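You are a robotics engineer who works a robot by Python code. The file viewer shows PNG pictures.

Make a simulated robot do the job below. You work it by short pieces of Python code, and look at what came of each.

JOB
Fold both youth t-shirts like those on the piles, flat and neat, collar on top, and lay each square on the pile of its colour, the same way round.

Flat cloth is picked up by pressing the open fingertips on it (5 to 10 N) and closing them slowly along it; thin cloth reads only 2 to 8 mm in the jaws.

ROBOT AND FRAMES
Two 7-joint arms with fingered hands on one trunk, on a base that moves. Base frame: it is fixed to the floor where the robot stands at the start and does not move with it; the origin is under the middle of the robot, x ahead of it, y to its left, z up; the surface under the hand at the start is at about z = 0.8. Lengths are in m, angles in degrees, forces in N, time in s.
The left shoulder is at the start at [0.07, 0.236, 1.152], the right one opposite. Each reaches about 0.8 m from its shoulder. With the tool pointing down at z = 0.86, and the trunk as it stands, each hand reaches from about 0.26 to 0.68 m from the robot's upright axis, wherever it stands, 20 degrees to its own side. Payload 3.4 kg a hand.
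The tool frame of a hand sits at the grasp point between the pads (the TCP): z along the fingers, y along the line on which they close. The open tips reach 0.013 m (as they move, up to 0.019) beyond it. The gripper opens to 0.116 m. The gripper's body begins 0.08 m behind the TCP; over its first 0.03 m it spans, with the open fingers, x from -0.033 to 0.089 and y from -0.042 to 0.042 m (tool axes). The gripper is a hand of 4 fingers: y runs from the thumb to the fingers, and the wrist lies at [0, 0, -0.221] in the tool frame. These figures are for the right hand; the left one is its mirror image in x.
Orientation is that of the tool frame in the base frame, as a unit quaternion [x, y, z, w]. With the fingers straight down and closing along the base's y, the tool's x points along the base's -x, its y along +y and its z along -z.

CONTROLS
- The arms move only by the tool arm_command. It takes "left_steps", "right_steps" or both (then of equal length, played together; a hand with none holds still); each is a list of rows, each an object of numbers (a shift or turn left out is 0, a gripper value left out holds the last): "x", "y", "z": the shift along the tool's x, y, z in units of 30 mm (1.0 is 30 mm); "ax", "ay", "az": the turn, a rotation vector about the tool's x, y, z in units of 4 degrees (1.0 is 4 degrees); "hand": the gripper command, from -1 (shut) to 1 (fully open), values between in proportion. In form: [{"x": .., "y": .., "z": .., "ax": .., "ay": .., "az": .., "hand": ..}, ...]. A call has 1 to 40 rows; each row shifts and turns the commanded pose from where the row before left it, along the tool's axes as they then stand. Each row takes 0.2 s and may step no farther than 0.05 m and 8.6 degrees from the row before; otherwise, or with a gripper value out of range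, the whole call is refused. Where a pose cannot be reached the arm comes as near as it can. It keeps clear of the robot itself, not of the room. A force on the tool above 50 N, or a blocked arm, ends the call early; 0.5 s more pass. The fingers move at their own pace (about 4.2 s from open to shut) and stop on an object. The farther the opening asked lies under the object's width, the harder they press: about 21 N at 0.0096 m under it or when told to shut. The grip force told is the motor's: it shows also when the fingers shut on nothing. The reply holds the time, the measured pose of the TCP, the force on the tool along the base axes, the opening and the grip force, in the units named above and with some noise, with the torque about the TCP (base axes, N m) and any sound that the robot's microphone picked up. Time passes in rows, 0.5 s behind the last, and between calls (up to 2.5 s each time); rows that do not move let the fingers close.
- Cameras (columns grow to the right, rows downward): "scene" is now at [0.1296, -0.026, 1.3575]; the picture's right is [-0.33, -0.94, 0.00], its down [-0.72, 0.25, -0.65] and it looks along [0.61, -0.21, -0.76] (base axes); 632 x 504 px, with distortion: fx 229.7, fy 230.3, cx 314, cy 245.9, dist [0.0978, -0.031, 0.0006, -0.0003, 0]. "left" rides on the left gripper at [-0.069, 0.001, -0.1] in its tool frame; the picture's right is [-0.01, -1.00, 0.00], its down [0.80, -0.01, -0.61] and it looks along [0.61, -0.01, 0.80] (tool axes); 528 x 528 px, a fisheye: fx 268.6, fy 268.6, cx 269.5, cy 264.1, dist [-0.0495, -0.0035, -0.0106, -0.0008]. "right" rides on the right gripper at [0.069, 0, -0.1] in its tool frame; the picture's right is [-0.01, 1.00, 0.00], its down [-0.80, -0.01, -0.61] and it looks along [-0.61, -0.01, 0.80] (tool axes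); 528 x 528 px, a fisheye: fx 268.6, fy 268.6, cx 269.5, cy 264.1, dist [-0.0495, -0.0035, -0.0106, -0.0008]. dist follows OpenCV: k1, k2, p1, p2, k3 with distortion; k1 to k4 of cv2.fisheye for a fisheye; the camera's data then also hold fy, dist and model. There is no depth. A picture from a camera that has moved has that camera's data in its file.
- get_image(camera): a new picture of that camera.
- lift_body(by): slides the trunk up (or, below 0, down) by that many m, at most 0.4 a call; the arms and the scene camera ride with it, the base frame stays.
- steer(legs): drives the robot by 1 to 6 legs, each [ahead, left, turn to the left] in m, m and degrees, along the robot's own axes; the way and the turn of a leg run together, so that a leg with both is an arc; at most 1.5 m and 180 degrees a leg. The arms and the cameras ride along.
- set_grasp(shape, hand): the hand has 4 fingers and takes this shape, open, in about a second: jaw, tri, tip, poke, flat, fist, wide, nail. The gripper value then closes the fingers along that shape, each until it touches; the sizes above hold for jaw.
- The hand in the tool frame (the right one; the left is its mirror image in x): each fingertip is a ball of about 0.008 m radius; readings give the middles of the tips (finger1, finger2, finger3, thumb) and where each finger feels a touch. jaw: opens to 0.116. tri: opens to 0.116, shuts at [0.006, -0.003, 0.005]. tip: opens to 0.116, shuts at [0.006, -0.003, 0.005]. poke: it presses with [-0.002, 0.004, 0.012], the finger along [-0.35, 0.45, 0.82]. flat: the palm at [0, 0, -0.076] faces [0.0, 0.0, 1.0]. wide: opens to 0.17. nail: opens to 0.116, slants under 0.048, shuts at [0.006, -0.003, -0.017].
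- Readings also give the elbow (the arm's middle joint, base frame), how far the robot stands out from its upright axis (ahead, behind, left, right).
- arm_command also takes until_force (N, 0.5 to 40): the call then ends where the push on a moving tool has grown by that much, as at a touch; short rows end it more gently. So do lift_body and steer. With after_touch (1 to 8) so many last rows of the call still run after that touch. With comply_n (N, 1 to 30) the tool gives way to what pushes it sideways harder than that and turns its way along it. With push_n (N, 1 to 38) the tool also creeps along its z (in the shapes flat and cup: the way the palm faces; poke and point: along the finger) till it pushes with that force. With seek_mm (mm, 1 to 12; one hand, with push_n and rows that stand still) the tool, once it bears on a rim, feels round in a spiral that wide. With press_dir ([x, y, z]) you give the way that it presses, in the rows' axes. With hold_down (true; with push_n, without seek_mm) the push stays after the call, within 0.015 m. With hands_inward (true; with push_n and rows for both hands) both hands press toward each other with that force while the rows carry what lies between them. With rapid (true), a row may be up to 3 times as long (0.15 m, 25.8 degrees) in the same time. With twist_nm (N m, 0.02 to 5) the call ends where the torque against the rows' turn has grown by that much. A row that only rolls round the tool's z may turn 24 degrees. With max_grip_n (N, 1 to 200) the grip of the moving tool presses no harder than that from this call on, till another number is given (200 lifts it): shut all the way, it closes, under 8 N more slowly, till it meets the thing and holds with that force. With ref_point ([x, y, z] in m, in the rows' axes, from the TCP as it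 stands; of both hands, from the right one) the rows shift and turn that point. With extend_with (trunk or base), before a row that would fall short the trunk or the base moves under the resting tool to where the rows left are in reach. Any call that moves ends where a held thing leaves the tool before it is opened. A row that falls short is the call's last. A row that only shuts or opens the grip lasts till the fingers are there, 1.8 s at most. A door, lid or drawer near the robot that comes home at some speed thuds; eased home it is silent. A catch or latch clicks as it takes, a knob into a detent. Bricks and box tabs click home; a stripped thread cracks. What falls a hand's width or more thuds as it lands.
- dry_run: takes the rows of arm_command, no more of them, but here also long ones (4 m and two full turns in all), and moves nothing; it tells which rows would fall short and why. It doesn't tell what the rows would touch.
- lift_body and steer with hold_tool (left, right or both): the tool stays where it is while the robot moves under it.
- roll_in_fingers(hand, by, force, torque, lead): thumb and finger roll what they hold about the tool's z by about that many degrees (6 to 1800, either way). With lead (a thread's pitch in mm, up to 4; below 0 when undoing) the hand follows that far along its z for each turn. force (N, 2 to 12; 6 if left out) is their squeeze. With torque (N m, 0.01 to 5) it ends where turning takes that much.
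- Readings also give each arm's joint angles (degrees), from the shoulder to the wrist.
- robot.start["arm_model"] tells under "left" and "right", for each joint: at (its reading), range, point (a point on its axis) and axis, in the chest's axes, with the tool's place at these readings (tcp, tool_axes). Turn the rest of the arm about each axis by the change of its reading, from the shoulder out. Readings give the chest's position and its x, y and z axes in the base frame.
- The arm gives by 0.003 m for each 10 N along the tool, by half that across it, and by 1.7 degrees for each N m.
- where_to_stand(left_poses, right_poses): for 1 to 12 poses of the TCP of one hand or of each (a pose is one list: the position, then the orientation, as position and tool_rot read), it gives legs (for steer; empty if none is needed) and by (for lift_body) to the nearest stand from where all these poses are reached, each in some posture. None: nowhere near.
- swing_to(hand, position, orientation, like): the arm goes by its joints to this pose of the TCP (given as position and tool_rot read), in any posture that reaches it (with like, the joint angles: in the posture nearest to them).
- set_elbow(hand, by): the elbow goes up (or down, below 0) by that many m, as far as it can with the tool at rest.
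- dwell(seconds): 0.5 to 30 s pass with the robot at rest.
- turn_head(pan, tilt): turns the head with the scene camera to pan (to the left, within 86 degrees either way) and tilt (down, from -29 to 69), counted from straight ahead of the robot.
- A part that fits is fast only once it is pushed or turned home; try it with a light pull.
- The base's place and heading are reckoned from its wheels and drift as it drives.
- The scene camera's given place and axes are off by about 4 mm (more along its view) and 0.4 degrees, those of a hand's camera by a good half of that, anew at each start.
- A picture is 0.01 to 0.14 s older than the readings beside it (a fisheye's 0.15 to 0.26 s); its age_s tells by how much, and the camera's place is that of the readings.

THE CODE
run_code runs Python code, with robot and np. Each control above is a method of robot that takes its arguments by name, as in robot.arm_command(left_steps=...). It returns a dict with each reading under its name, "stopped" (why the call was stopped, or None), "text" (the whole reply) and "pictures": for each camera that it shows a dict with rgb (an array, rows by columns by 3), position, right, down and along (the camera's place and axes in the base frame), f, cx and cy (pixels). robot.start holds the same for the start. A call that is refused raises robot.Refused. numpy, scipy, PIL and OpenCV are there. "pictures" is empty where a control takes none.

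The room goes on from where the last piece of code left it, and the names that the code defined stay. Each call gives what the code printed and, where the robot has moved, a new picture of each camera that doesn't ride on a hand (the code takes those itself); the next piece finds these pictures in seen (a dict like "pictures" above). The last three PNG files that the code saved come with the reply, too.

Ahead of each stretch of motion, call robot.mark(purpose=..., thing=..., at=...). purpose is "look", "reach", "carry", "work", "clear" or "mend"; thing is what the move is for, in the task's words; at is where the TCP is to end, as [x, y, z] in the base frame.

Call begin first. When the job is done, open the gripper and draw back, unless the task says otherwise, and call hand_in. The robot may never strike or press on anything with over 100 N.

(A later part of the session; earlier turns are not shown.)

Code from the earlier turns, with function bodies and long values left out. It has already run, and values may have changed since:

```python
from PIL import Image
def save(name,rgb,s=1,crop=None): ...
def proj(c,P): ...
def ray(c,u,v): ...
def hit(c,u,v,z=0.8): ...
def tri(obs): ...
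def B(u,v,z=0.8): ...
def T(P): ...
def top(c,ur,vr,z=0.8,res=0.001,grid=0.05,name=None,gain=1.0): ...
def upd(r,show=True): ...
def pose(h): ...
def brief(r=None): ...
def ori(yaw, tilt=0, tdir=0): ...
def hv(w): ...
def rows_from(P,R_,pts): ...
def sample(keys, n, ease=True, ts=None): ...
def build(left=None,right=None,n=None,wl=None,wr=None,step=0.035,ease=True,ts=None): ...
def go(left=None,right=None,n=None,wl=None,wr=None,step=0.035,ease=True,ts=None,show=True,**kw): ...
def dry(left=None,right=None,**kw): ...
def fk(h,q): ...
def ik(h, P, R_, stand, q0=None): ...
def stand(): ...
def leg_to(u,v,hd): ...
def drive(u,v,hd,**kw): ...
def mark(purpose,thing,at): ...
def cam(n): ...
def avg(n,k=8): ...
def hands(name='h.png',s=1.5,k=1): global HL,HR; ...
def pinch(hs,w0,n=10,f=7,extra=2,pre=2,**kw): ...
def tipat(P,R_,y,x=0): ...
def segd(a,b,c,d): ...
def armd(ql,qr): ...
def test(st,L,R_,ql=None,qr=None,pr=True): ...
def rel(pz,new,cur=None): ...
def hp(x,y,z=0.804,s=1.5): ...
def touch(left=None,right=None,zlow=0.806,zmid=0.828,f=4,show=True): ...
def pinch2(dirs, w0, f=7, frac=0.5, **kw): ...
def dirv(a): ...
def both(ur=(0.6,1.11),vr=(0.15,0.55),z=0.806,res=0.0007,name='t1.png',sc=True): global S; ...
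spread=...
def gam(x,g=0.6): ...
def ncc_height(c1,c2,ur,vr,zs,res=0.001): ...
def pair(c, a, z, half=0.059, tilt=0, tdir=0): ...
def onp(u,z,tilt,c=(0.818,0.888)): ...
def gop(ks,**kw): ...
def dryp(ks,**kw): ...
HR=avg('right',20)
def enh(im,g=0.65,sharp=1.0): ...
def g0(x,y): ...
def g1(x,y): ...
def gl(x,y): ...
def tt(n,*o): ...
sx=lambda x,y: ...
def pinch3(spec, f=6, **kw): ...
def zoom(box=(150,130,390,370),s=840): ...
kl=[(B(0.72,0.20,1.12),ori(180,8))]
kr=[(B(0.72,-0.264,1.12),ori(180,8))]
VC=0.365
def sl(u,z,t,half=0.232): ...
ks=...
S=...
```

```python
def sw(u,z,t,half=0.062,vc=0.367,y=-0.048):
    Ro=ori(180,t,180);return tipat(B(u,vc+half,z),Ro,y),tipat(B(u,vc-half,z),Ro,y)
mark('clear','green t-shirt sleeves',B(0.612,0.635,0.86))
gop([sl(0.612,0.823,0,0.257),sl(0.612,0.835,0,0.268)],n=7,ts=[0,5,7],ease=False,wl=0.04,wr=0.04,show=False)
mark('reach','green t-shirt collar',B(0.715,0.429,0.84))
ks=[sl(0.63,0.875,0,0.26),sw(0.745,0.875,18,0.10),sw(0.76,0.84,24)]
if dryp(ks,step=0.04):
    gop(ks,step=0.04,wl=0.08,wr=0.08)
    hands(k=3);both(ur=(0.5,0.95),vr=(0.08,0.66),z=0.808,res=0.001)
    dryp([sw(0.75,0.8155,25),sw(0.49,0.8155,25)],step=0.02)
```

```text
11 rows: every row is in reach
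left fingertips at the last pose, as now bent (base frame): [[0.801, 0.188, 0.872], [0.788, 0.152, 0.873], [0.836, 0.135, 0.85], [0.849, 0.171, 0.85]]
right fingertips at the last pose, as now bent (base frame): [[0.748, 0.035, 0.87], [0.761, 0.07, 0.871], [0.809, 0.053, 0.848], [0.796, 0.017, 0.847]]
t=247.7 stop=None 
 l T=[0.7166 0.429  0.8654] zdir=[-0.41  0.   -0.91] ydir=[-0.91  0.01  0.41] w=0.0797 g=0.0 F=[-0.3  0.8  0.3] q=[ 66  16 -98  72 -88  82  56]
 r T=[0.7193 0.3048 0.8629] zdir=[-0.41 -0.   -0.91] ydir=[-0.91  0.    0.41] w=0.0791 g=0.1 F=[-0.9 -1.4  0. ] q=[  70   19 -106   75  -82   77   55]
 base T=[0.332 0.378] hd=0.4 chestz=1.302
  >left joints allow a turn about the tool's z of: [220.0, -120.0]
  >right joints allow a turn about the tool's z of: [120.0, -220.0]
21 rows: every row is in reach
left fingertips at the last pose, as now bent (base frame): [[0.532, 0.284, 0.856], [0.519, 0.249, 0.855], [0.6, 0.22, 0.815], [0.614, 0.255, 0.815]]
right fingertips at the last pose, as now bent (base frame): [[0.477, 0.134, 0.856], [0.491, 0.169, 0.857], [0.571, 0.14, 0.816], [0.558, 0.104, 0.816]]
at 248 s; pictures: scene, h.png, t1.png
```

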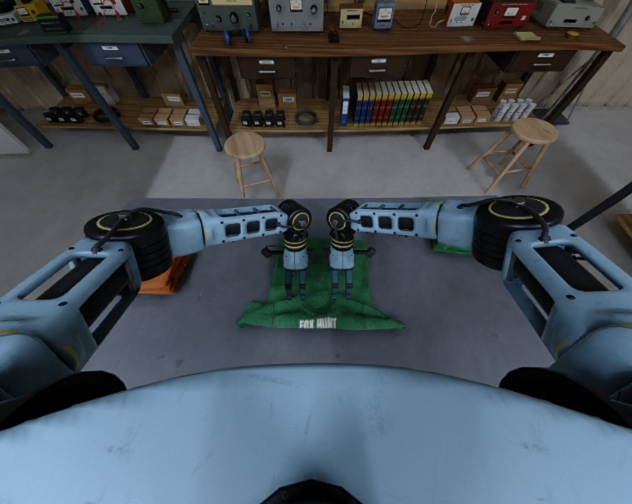

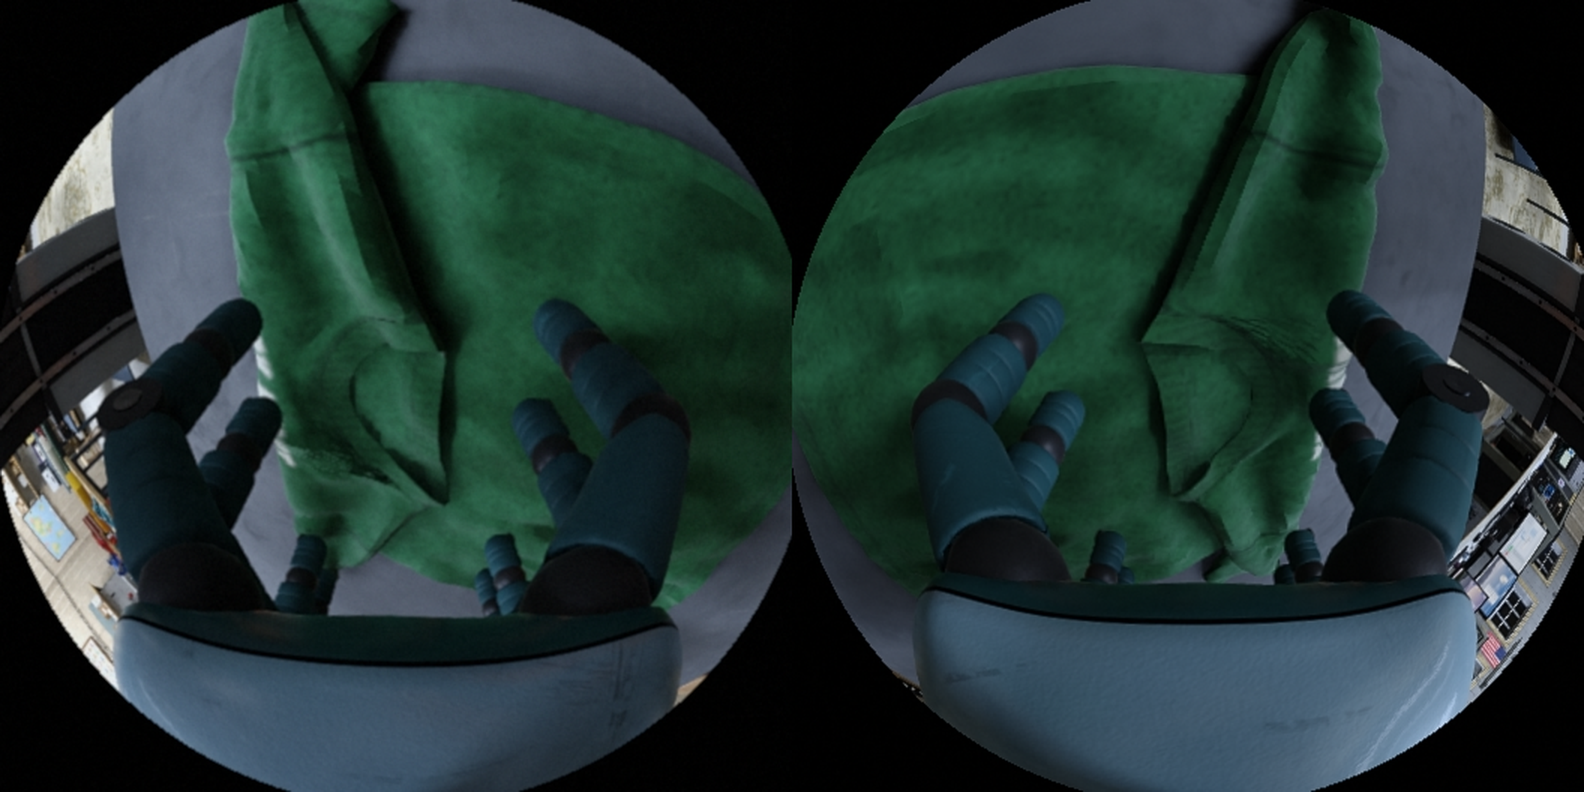

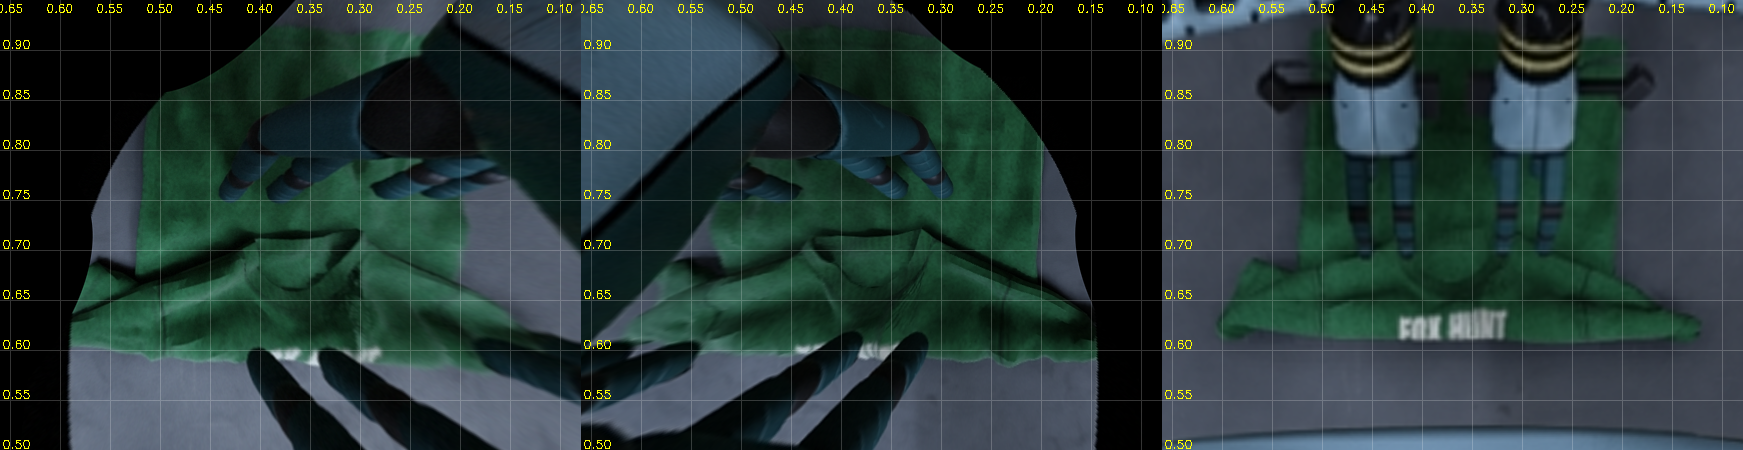

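```python
mark('work','green t-shirt (stroke the shoulders flat)',B(0.45,0.429,0.84))
ks=[sw(0.735,0.8165,25),sw(0.68,0.8165,25),sw(0.60,0.817,25)]
gop(ks,step=0.015,ease=False)
hands(k=3);both(ur=(0.45,0.95),vr=(0.08,0.66),z=0.808,res=0.001)
```

```text
t=251.2 stop=None 
 l T=[0.5598 0.429  0.841 ] zdir=[-0.42 -0.   -0.91] ydir=[-0.91 -0.    0.42] w=0.0799 g=0.0 F=[0.3 0.4 0.7] q=[  60   25 -108  103 -100   72   80]
 r T=[0.5585 0.3052 0.8418] zdir=[-0.42 -0.   -0.91] ydir=[-0.91  0.    0.42] w=0.0791 g=0.0 F=[ 0.3 -1.1 -0.3] q=[  66   28 -114  107  -96   67   80]
 base T=[0.332 0.378] hd=0.4 chestz=1.301
  >left joints allow a turn about the tool's z of: [250.0, -90.0]
  >right joints allow a turn about the tool's z of: [90.0, -250.0]
at 251 s; pictures: scene, h.png, t1.png
```

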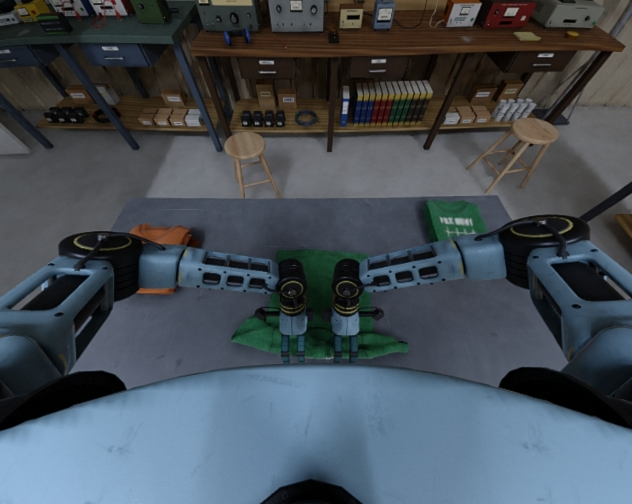

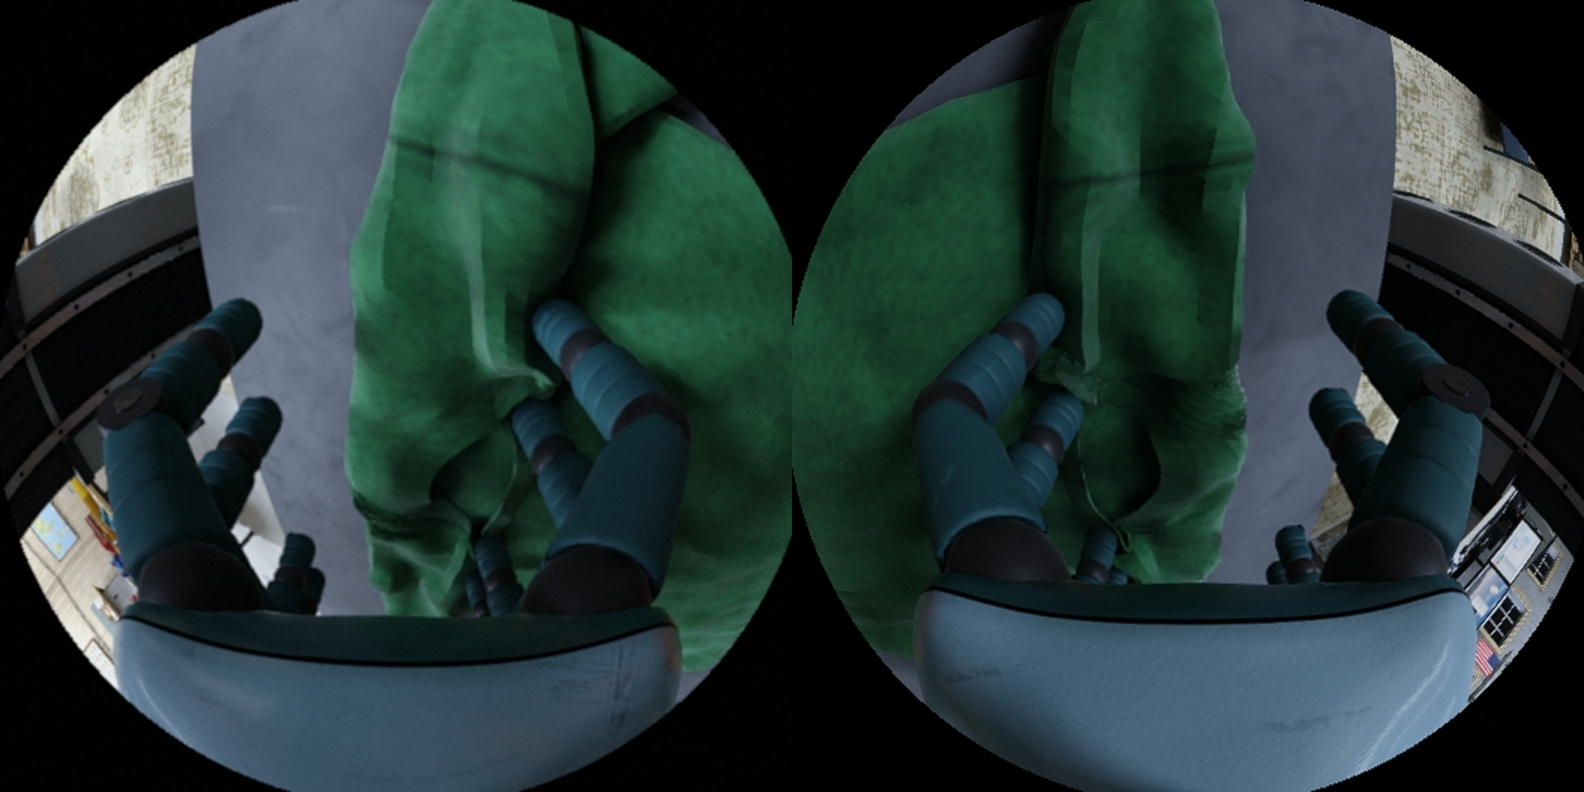

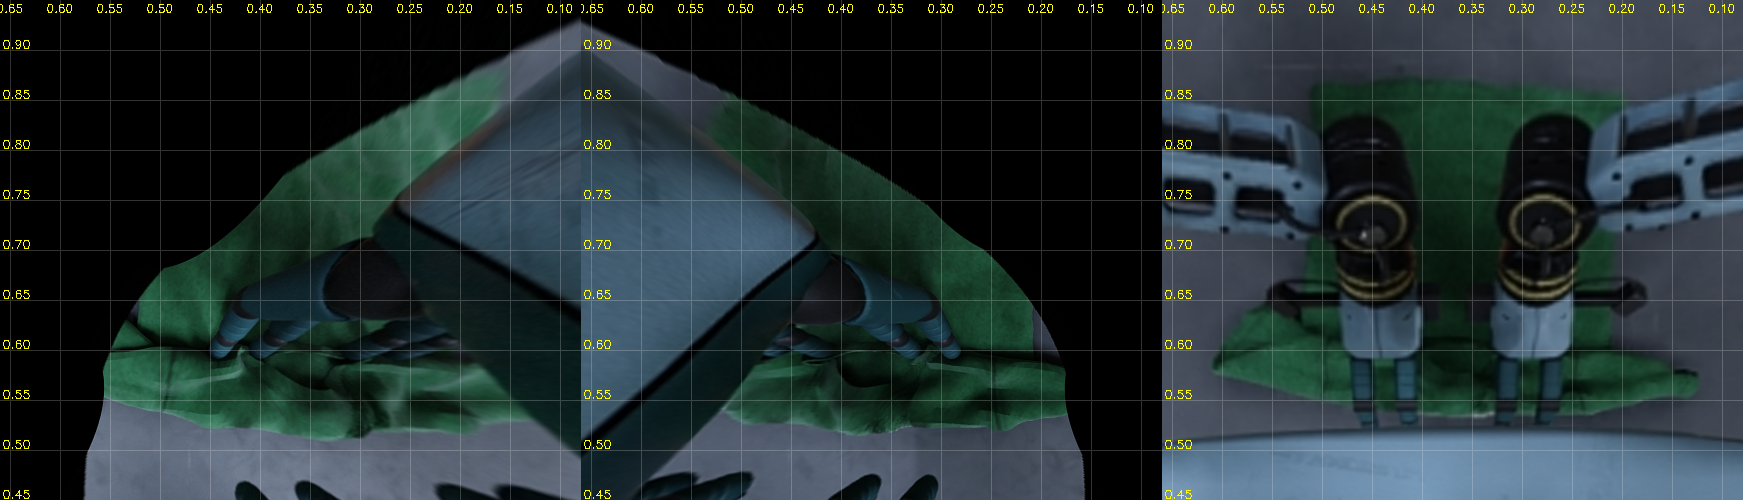

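```python
ks=[sw(0.595,0.823,25),sw(0.57,0.827,25),sw(0.51,0.825,25)]
gop(ks,step=0.012,ease=False)
hands(k=3);both(ur=(0.40,0.95),vr=(0.08,0.66),z=0.808,res=0.001)
```

```text
t=253.4 stop=None 
 l T=[0.4679 0.4288 0.8495] zdir=[-0.42  0.   -0.91] ydir=[-0.91  0.    0.42] w=0.0799 g=0.0 F=[0.3 0.9 0.6] q=[  56   26 -113  117 -110   71   96]
 r T=[0.4681 0.3052 0.8504] zdir=[-0.42 -0.   -0.91] ydir=[-0.91  0.    0.42] w=0.0791 g=0.1 F=[ 0.4 -0.9  0.3] q=[  63   29 -120  120 -109   65   97]
 base T=[0.332 0.378] hd=0.4 chestz=1.302
  >left joints allow a turn about the tool's z of: [270.0, -80.0]
  >right joints allow a turn about the tool's z of: [80.0, -270.0]
at 254 s; pictures: scene, h.png, t1.png
```

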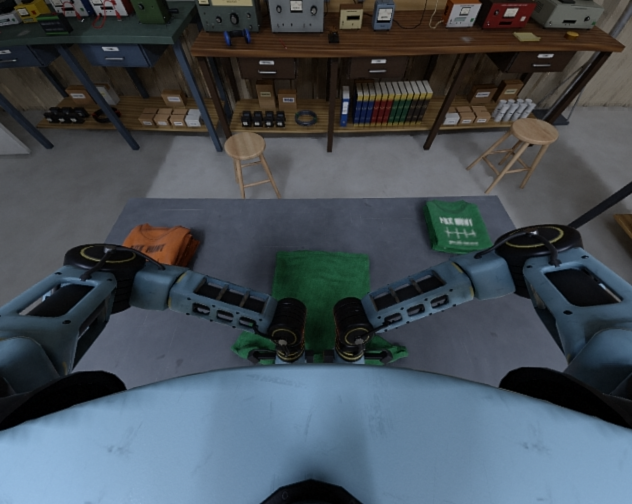

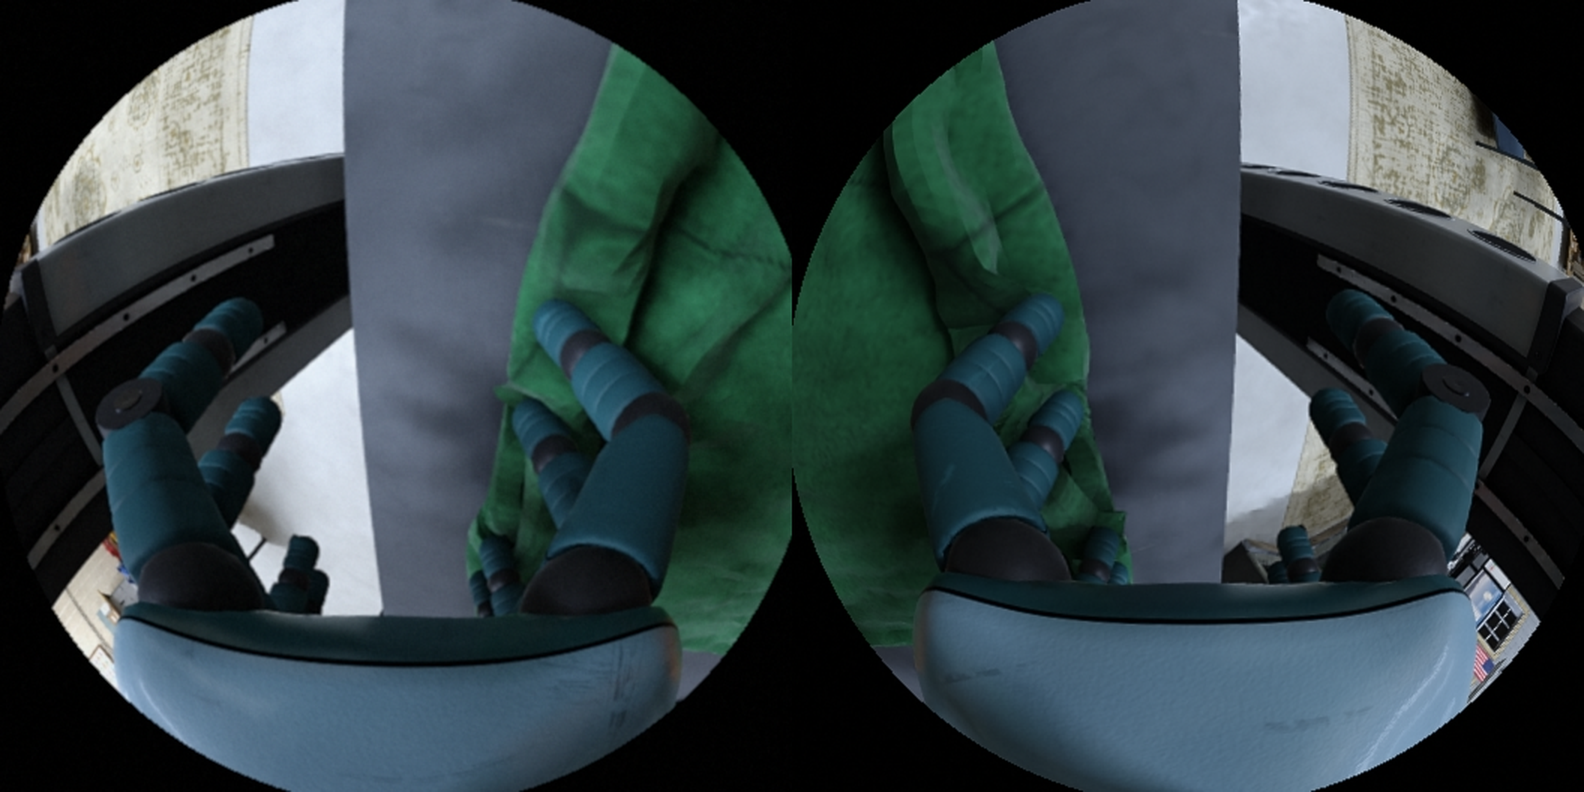

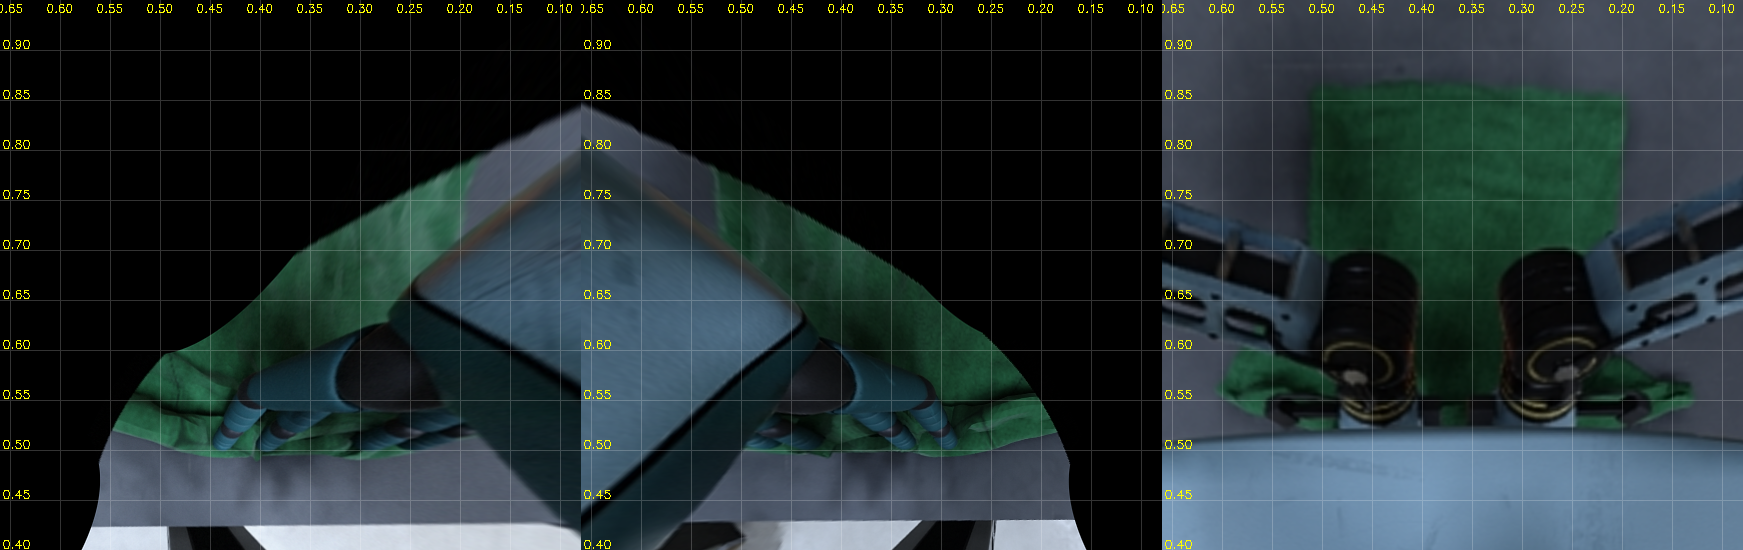

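```python
import inspect
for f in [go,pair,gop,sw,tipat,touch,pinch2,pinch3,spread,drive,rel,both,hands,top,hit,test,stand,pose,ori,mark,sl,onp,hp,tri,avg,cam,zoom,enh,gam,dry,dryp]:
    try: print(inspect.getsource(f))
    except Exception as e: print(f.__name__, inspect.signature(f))
hands(4)
both((0.35,1.05),(0.0,0.75),0.81,0.001)
```

```text
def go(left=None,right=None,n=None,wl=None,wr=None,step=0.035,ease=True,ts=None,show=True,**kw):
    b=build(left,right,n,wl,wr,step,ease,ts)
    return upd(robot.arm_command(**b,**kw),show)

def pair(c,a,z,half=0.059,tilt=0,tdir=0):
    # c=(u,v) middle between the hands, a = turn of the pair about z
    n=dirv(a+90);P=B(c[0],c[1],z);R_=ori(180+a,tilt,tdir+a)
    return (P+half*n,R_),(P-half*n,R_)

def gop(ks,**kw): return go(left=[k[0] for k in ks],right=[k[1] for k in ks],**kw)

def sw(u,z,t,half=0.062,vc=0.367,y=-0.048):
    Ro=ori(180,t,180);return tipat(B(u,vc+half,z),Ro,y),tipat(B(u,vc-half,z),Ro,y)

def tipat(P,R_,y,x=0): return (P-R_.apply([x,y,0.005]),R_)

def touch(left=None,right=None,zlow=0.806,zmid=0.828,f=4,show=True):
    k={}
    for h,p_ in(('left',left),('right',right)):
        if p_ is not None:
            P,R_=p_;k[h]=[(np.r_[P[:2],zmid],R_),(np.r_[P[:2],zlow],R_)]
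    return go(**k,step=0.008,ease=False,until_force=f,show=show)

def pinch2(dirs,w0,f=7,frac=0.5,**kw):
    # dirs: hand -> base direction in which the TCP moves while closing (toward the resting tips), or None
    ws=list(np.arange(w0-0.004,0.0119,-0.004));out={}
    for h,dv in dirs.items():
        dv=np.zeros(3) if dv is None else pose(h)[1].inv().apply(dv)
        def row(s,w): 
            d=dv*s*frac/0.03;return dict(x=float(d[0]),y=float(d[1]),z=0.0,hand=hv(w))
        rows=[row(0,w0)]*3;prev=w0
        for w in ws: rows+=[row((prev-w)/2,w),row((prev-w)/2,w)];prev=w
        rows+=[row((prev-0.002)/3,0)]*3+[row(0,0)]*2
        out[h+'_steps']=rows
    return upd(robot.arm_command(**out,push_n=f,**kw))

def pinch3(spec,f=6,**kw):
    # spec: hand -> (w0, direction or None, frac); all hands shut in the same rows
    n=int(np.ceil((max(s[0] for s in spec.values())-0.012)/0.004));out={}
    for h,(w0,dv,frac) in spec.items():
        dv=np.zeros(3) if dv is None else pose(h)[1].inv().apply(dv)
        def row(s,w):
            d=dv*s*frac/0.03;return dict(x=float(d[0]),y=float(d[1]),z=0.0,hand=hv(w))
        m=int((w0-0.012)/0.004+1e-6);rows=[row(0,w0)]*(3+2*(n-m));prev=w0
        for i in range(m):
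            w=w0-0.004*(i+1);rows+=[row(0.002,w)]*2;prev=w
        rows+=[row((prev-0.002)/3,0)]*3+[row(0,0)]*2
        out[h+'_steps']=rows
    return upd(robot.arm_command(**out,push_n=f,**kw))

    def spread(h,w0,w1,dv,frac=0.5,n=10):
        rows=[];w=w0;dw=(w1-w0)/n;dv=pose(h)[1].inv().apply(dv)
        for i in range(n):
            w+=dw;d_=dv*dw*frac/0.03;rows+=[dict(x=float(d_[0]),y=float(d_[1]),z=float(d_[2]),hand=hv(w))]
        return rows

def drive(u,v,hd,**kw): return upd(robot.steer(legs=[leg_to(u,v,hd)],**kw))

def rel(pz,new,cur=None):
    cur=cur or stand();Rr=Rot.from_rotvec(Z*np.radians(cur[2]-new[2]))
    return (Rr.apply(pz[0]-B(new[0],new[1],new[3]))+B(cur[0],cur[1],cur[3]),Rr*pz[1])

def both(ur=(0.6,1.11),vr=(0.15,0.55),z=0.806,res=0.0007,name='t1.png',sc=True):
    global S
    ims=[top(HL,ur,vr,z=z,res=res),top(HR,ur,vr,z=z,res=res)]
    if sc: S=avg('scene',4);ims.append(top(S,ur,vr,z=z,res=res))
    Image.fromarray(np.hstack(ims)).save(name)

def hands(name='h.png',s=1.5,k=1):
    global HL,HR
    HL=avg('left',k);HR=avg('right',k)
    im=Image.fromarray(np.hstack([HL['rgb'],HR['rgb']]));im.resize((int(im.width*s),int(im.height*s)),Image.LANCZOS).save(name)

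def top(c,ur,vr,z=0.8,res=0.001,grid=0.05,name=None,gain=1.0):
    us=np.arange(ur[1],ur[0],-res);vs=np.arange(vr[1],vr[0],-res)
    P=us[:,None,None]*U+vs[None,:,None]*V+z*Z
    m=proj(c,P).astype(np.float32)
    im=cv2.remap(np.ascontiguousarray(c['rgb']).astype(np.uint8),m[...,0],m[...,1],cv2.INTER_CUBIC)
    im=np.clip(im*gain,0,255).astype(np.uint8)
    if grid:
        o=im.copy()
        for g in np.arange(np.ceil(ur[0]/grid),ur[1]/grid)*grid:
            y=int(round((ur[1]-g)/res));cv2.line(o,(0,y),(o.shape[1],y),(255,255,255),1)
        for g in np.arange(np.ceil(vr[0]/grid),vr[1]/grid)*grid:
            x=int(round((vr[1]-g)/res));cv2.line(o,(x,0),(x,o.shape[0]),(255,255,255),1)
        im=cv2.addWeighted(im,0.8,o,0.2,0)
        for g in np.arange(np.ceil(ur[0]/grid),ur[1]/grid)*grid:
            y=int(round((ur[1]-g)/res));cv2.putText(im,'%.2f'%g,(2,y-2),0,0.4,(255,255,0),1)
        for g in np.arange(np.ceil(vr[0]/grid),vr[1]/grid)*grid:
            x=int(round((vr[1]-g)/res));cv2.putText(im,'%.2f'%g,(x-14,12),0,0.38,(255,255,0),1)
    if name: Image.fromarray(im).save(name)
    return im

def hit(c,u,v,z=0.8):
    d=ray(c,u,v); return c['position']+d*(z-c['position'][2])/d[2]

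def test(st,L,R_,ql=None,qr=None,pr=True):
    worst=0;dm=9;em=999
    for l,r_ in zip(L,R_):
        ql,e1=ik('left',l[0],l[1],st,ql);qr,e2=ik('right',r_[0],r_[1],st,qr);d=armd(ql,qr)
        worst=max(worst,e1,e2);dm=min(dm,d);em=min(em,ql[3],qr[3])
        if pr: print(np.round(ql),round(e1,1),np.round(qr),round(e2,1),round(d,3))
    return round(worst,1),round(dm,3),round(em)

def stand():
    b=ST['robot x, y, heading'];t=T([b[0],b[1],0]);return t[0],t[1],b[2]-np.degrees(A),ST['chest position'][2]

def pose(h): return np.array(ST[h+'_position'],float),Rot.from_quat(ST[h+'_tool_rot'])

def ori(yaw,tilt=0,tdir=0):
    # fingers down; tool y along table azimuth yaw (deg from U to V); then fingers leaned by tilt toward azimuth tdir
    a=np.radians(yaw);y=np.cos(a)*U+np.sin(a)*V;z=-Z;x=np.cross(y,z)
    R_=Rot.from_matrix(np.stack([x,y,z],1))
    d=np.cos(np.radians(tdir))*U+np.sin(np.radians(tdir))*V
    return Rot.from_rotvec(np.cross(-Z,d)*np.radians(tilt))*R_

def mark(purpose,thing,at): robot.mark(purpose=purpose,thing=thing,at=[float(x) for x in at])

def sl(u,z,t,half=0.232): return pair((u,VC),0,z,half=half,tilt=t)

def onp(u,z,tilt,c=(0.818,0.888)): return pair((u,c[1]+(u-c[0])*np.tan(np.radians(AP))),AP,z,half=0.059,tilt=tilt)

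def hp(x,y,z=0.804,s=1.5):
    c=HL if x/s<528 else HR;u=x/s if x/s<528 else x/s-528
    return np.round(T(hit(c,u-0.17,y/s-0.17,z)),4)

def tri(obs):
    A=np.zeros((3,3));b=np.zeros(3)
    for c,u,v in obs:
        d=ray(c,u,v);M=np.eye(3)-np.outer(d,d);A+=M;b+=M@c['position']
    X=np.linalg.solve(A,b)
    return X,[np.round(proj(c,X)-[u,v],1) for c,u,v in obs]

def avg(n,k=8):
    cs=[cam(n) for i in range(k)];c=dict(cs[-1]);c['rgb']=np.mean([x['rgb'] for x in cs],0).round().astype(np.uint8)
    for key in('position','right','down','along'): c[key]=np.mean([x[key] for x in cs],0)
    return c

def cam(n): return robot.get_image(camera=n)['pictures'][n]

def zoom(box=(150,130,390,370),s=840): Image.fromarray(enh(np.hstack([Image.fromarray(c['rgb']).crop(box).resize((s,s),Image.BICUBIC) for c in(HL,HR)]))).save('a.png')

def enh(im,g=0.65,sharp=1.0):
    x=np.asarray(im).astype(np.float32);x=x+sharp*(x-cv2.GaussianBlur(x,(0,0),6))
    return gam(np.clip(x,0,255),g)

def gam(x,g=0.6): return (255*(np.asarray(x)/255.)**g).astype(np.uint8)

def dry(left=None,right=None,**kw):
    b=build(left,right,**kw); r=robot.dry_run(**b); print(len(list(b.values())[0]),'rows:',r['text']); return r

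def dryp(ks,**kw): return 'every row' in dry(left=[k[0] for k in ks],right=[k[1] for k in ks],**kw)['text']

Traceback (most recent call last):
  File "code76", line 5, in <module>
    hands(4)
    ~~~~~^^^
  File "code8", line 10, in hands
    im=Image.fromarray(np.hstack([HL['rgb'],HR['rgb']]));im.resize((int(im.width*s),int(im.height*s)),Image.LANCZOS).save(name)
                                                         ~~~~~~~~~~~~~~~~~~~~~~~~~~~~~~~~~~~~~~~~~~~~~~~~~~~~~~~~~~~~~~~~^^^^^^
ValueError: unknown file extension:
at 254 s; pictures: none, as the robot has not moved
```

```python
hands(k=4)
both((0.35,1.05),(0.0,0.75),0.81,0.0012)
Image.fromarray(S['rgb']).resize((1264,1008),Image.LANCZOS).save('s.png')
print(stand(),T(pose('left')[0]),T(pose('right')[0]))
```

```text
(np.float64(0.3318623998740442), np.float64(0.37774645934785406), np.float64(0.40000000000000213), 1.3024) [0.4678949  0.42884684 0.8495    ] [0.46808927 0.30520295 0.8504    ]
at 254 s; pictures: h.png, t1.png, s.png
```

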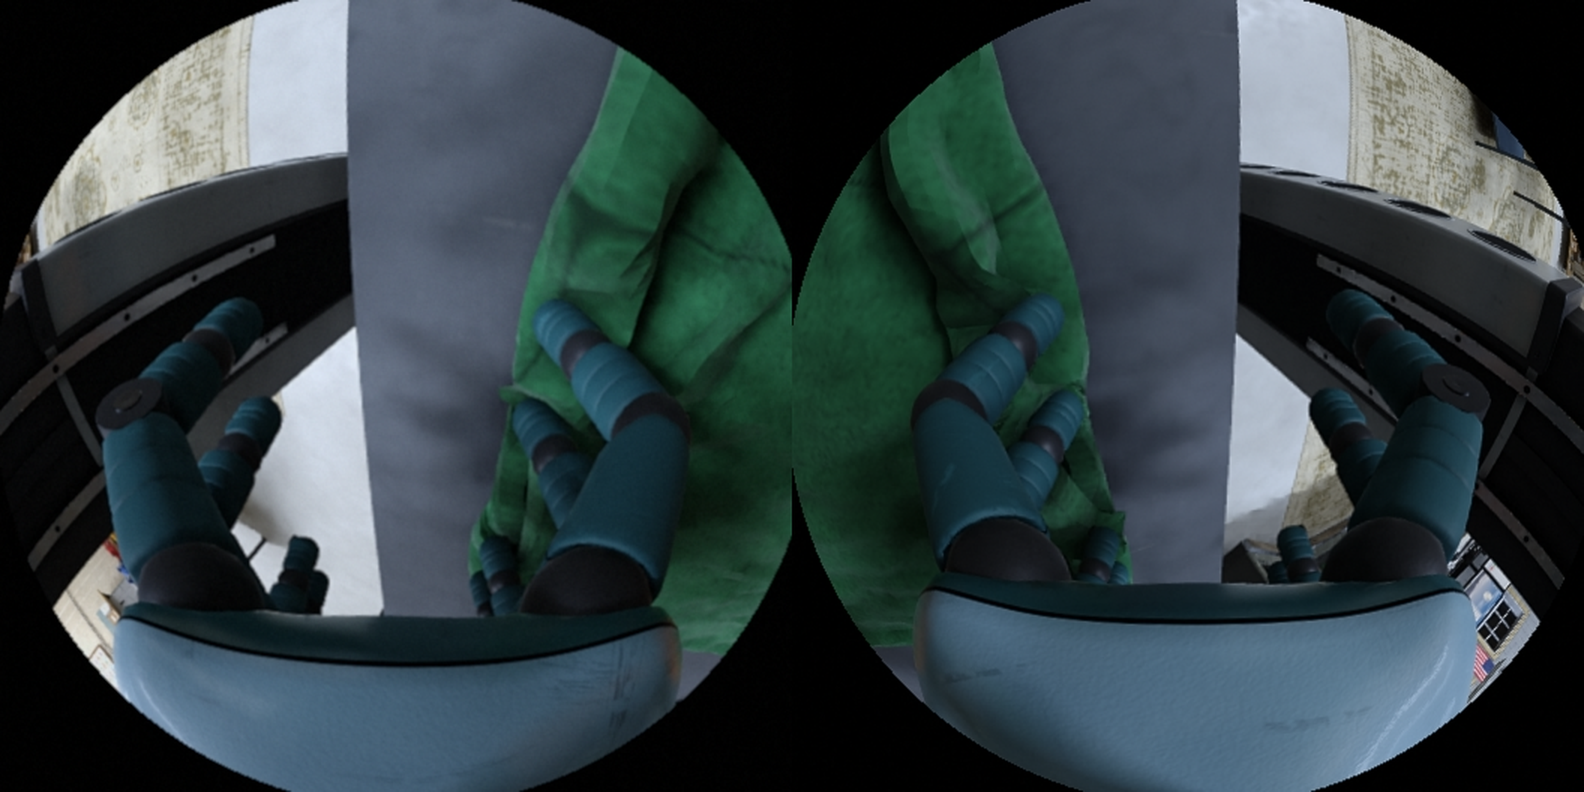

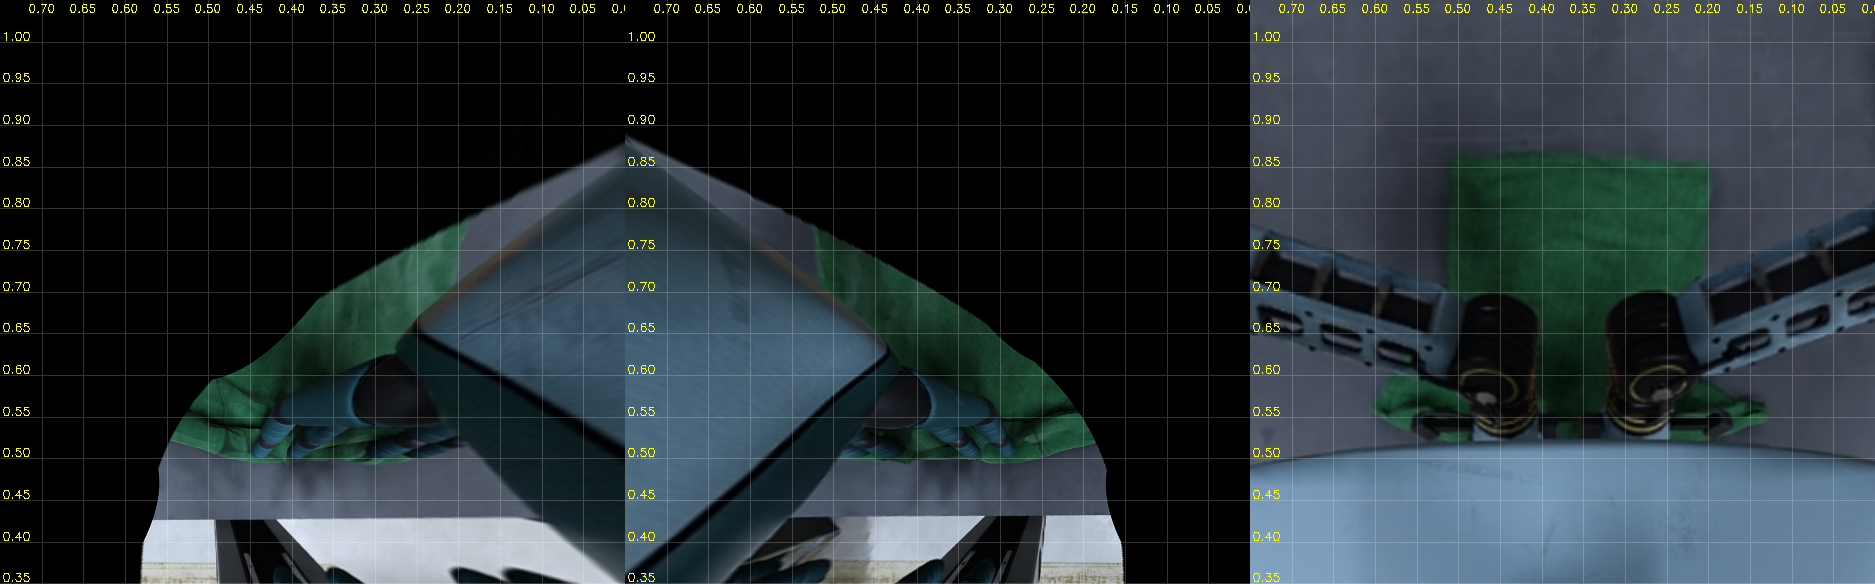

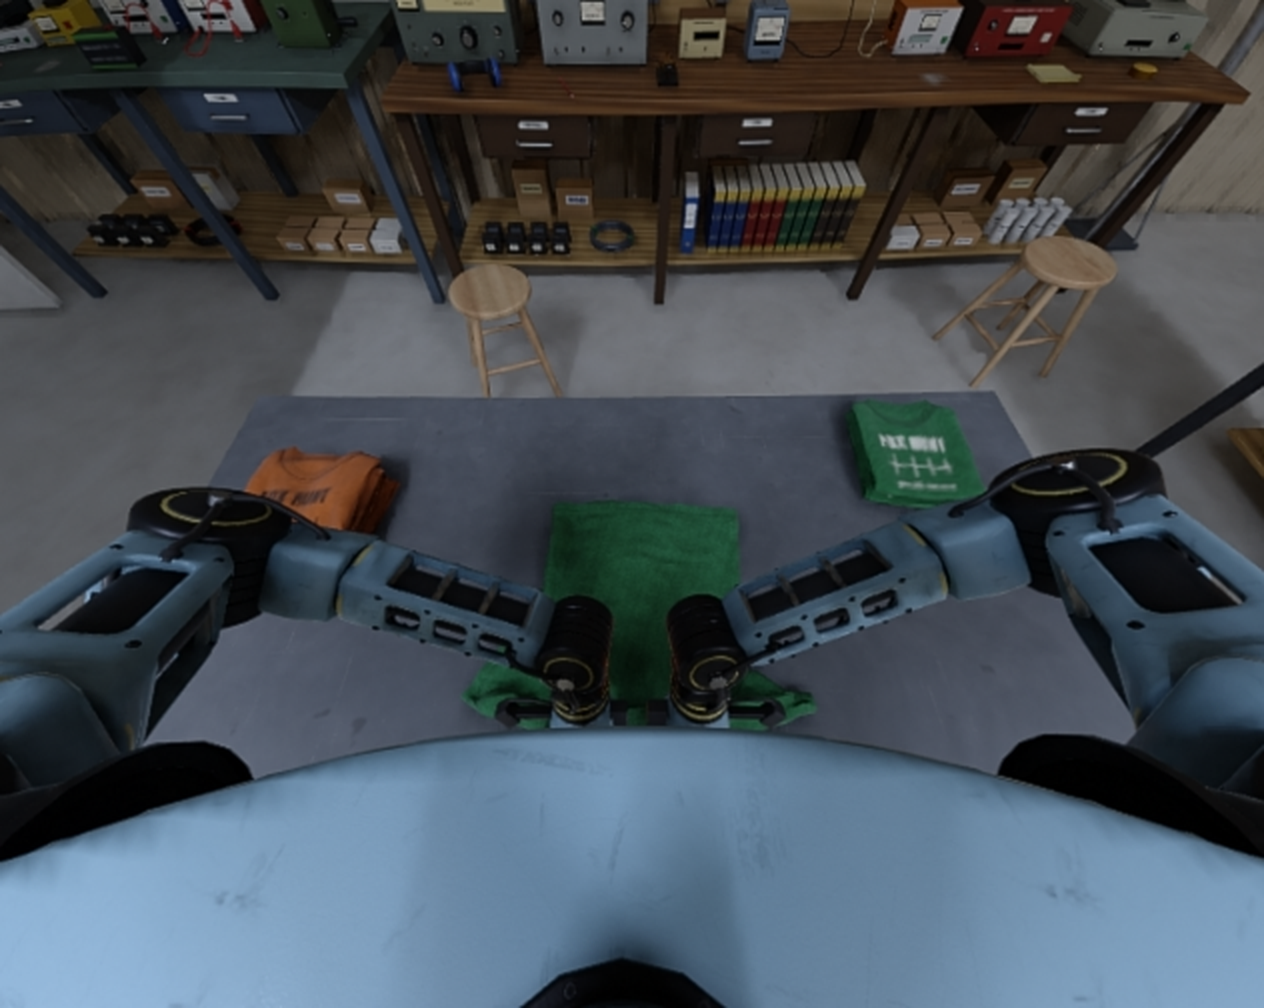

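```python
a=Image.fromarray(HL['rgb']).crop((290,20,528,420)).resize((714,1200),Image.BICUBIC)
b=Image.fromarray(HR['rgb']).crop((0,20,238,420)).resize((714,1200),Image.BICUBIC)
Image.fromarray(enh(np.hstack([a,b]))).save('a.png')
```

```text
at 254 s; pictures: a.png
```

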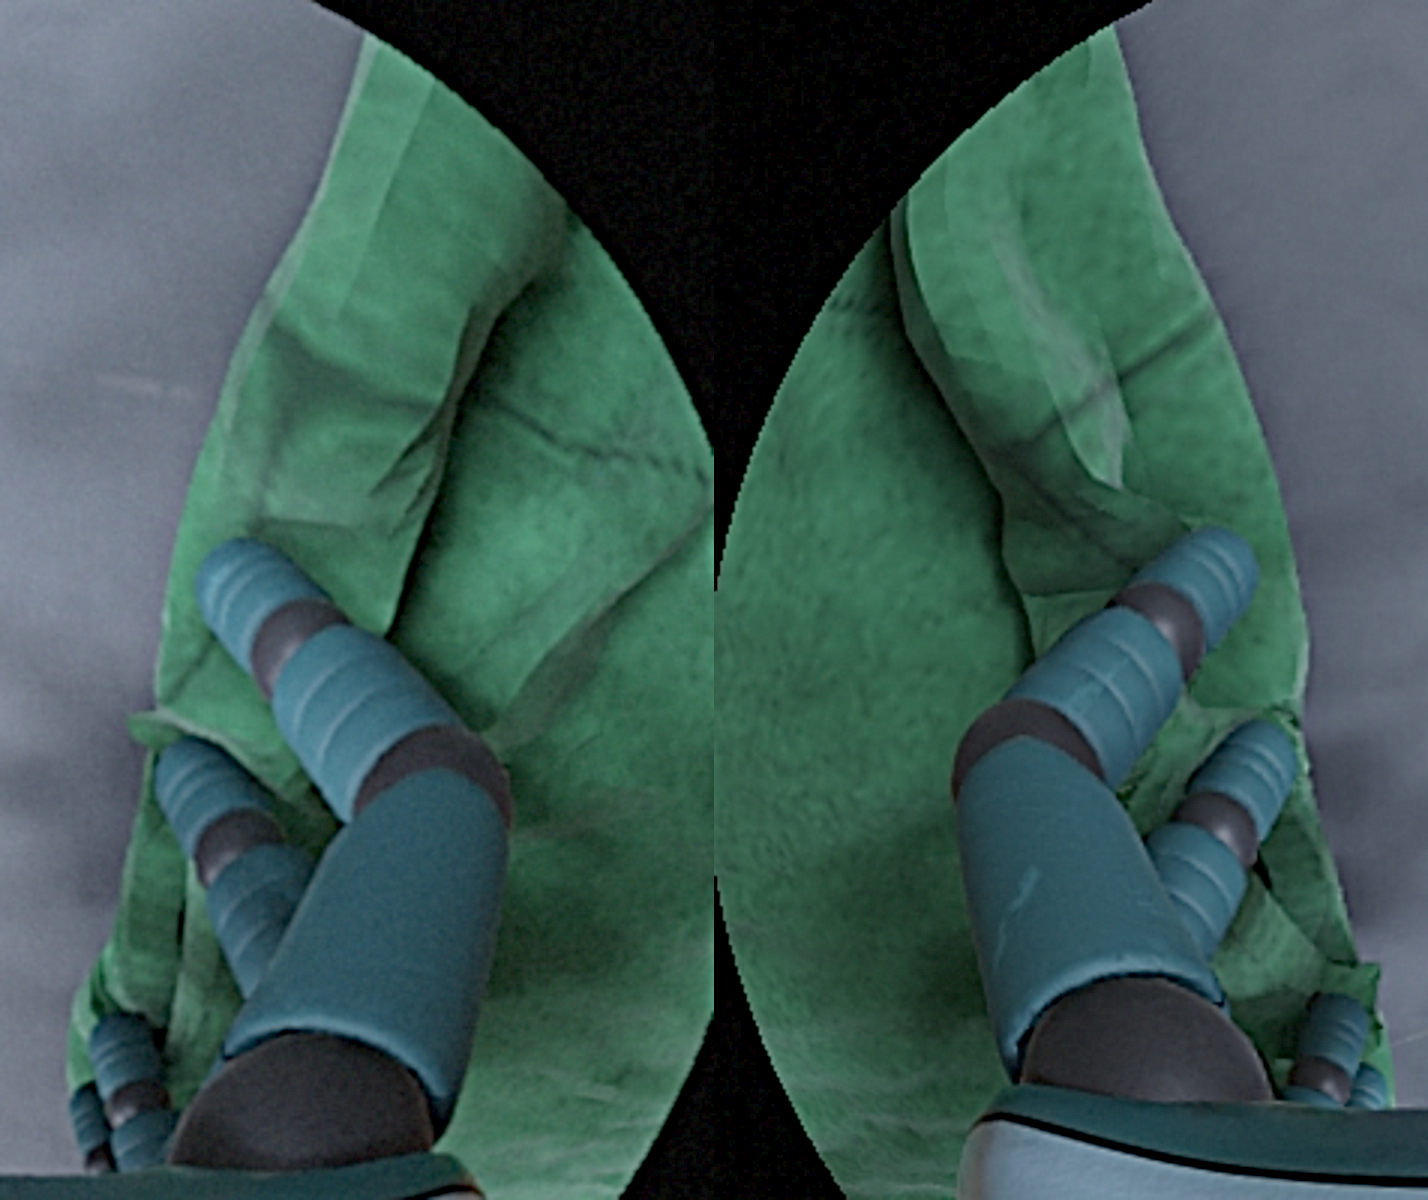

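```python
ks=[sw(0.485,0.823,25),sw(0.455,0.820,25),sw(0.44,0.828,25)]
print(dryp(ks))
mark('work','green t-shirt',ks[-1][0][0])
gop(ks,step=0.012)
hands(k=3)
a=Image.fromarray(HL['rgb']).crop((230,20,528,420)).resize((894,1200),Image.BICUBIC)
b=Image.fromarray(HR['rgb']).crop((0,20,298,420)).resize((894,1200),Image.BICUBIC)
Image.fromarray(enh(np.hstack([a,b]))).save('a.png')
```

```text
3 rows: every row is in reach
left fingertips at the last pose, as now bent (base frame): [[0.485, 0.302, 0.87], [0.472, 0.266, 0.869], [0.554, 0.237, 0.828], [0.567, 0.273, 0.828]]
right fingertips at the last pose, as now bent (base frame): [[0.43, 0.15, 0.868], [0.444, 0.186, 0.868], [0.525, 0.157, 0.827], [0.512, 0.121, 0.827]]
True
t=255.7 stop=None 
 l T=[0.3988 0.4292 0.8528] zdir=[-0.42 -0.   -0.91] ydir=[-0.91 -0.    0.42] w=0.0799 g=0.2 F=[-0.2  0.5  0.4] q=[  52   24 -118  124 -121   71  108]
 r T=[0.3987 0.3053 0.8524] zdir=[-0.42  0.01 -0.91] ydir=[-0.91 -0.    0.42] w=0.0791 g=0.2 F=[-0.3 -1.3 -0.7] q=[  58   27 -125  128 -121   65  110]
 base T=[0.332 0.378] hd=0.4 chestz=1.302
  >left joints allow a turn about the tool's z of: [300.0, -110.0]
  >right joints allow a turn about the tool's z of: [110.0, -300.0]
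at 256 s; pictures: scene, h.png, a.png
```

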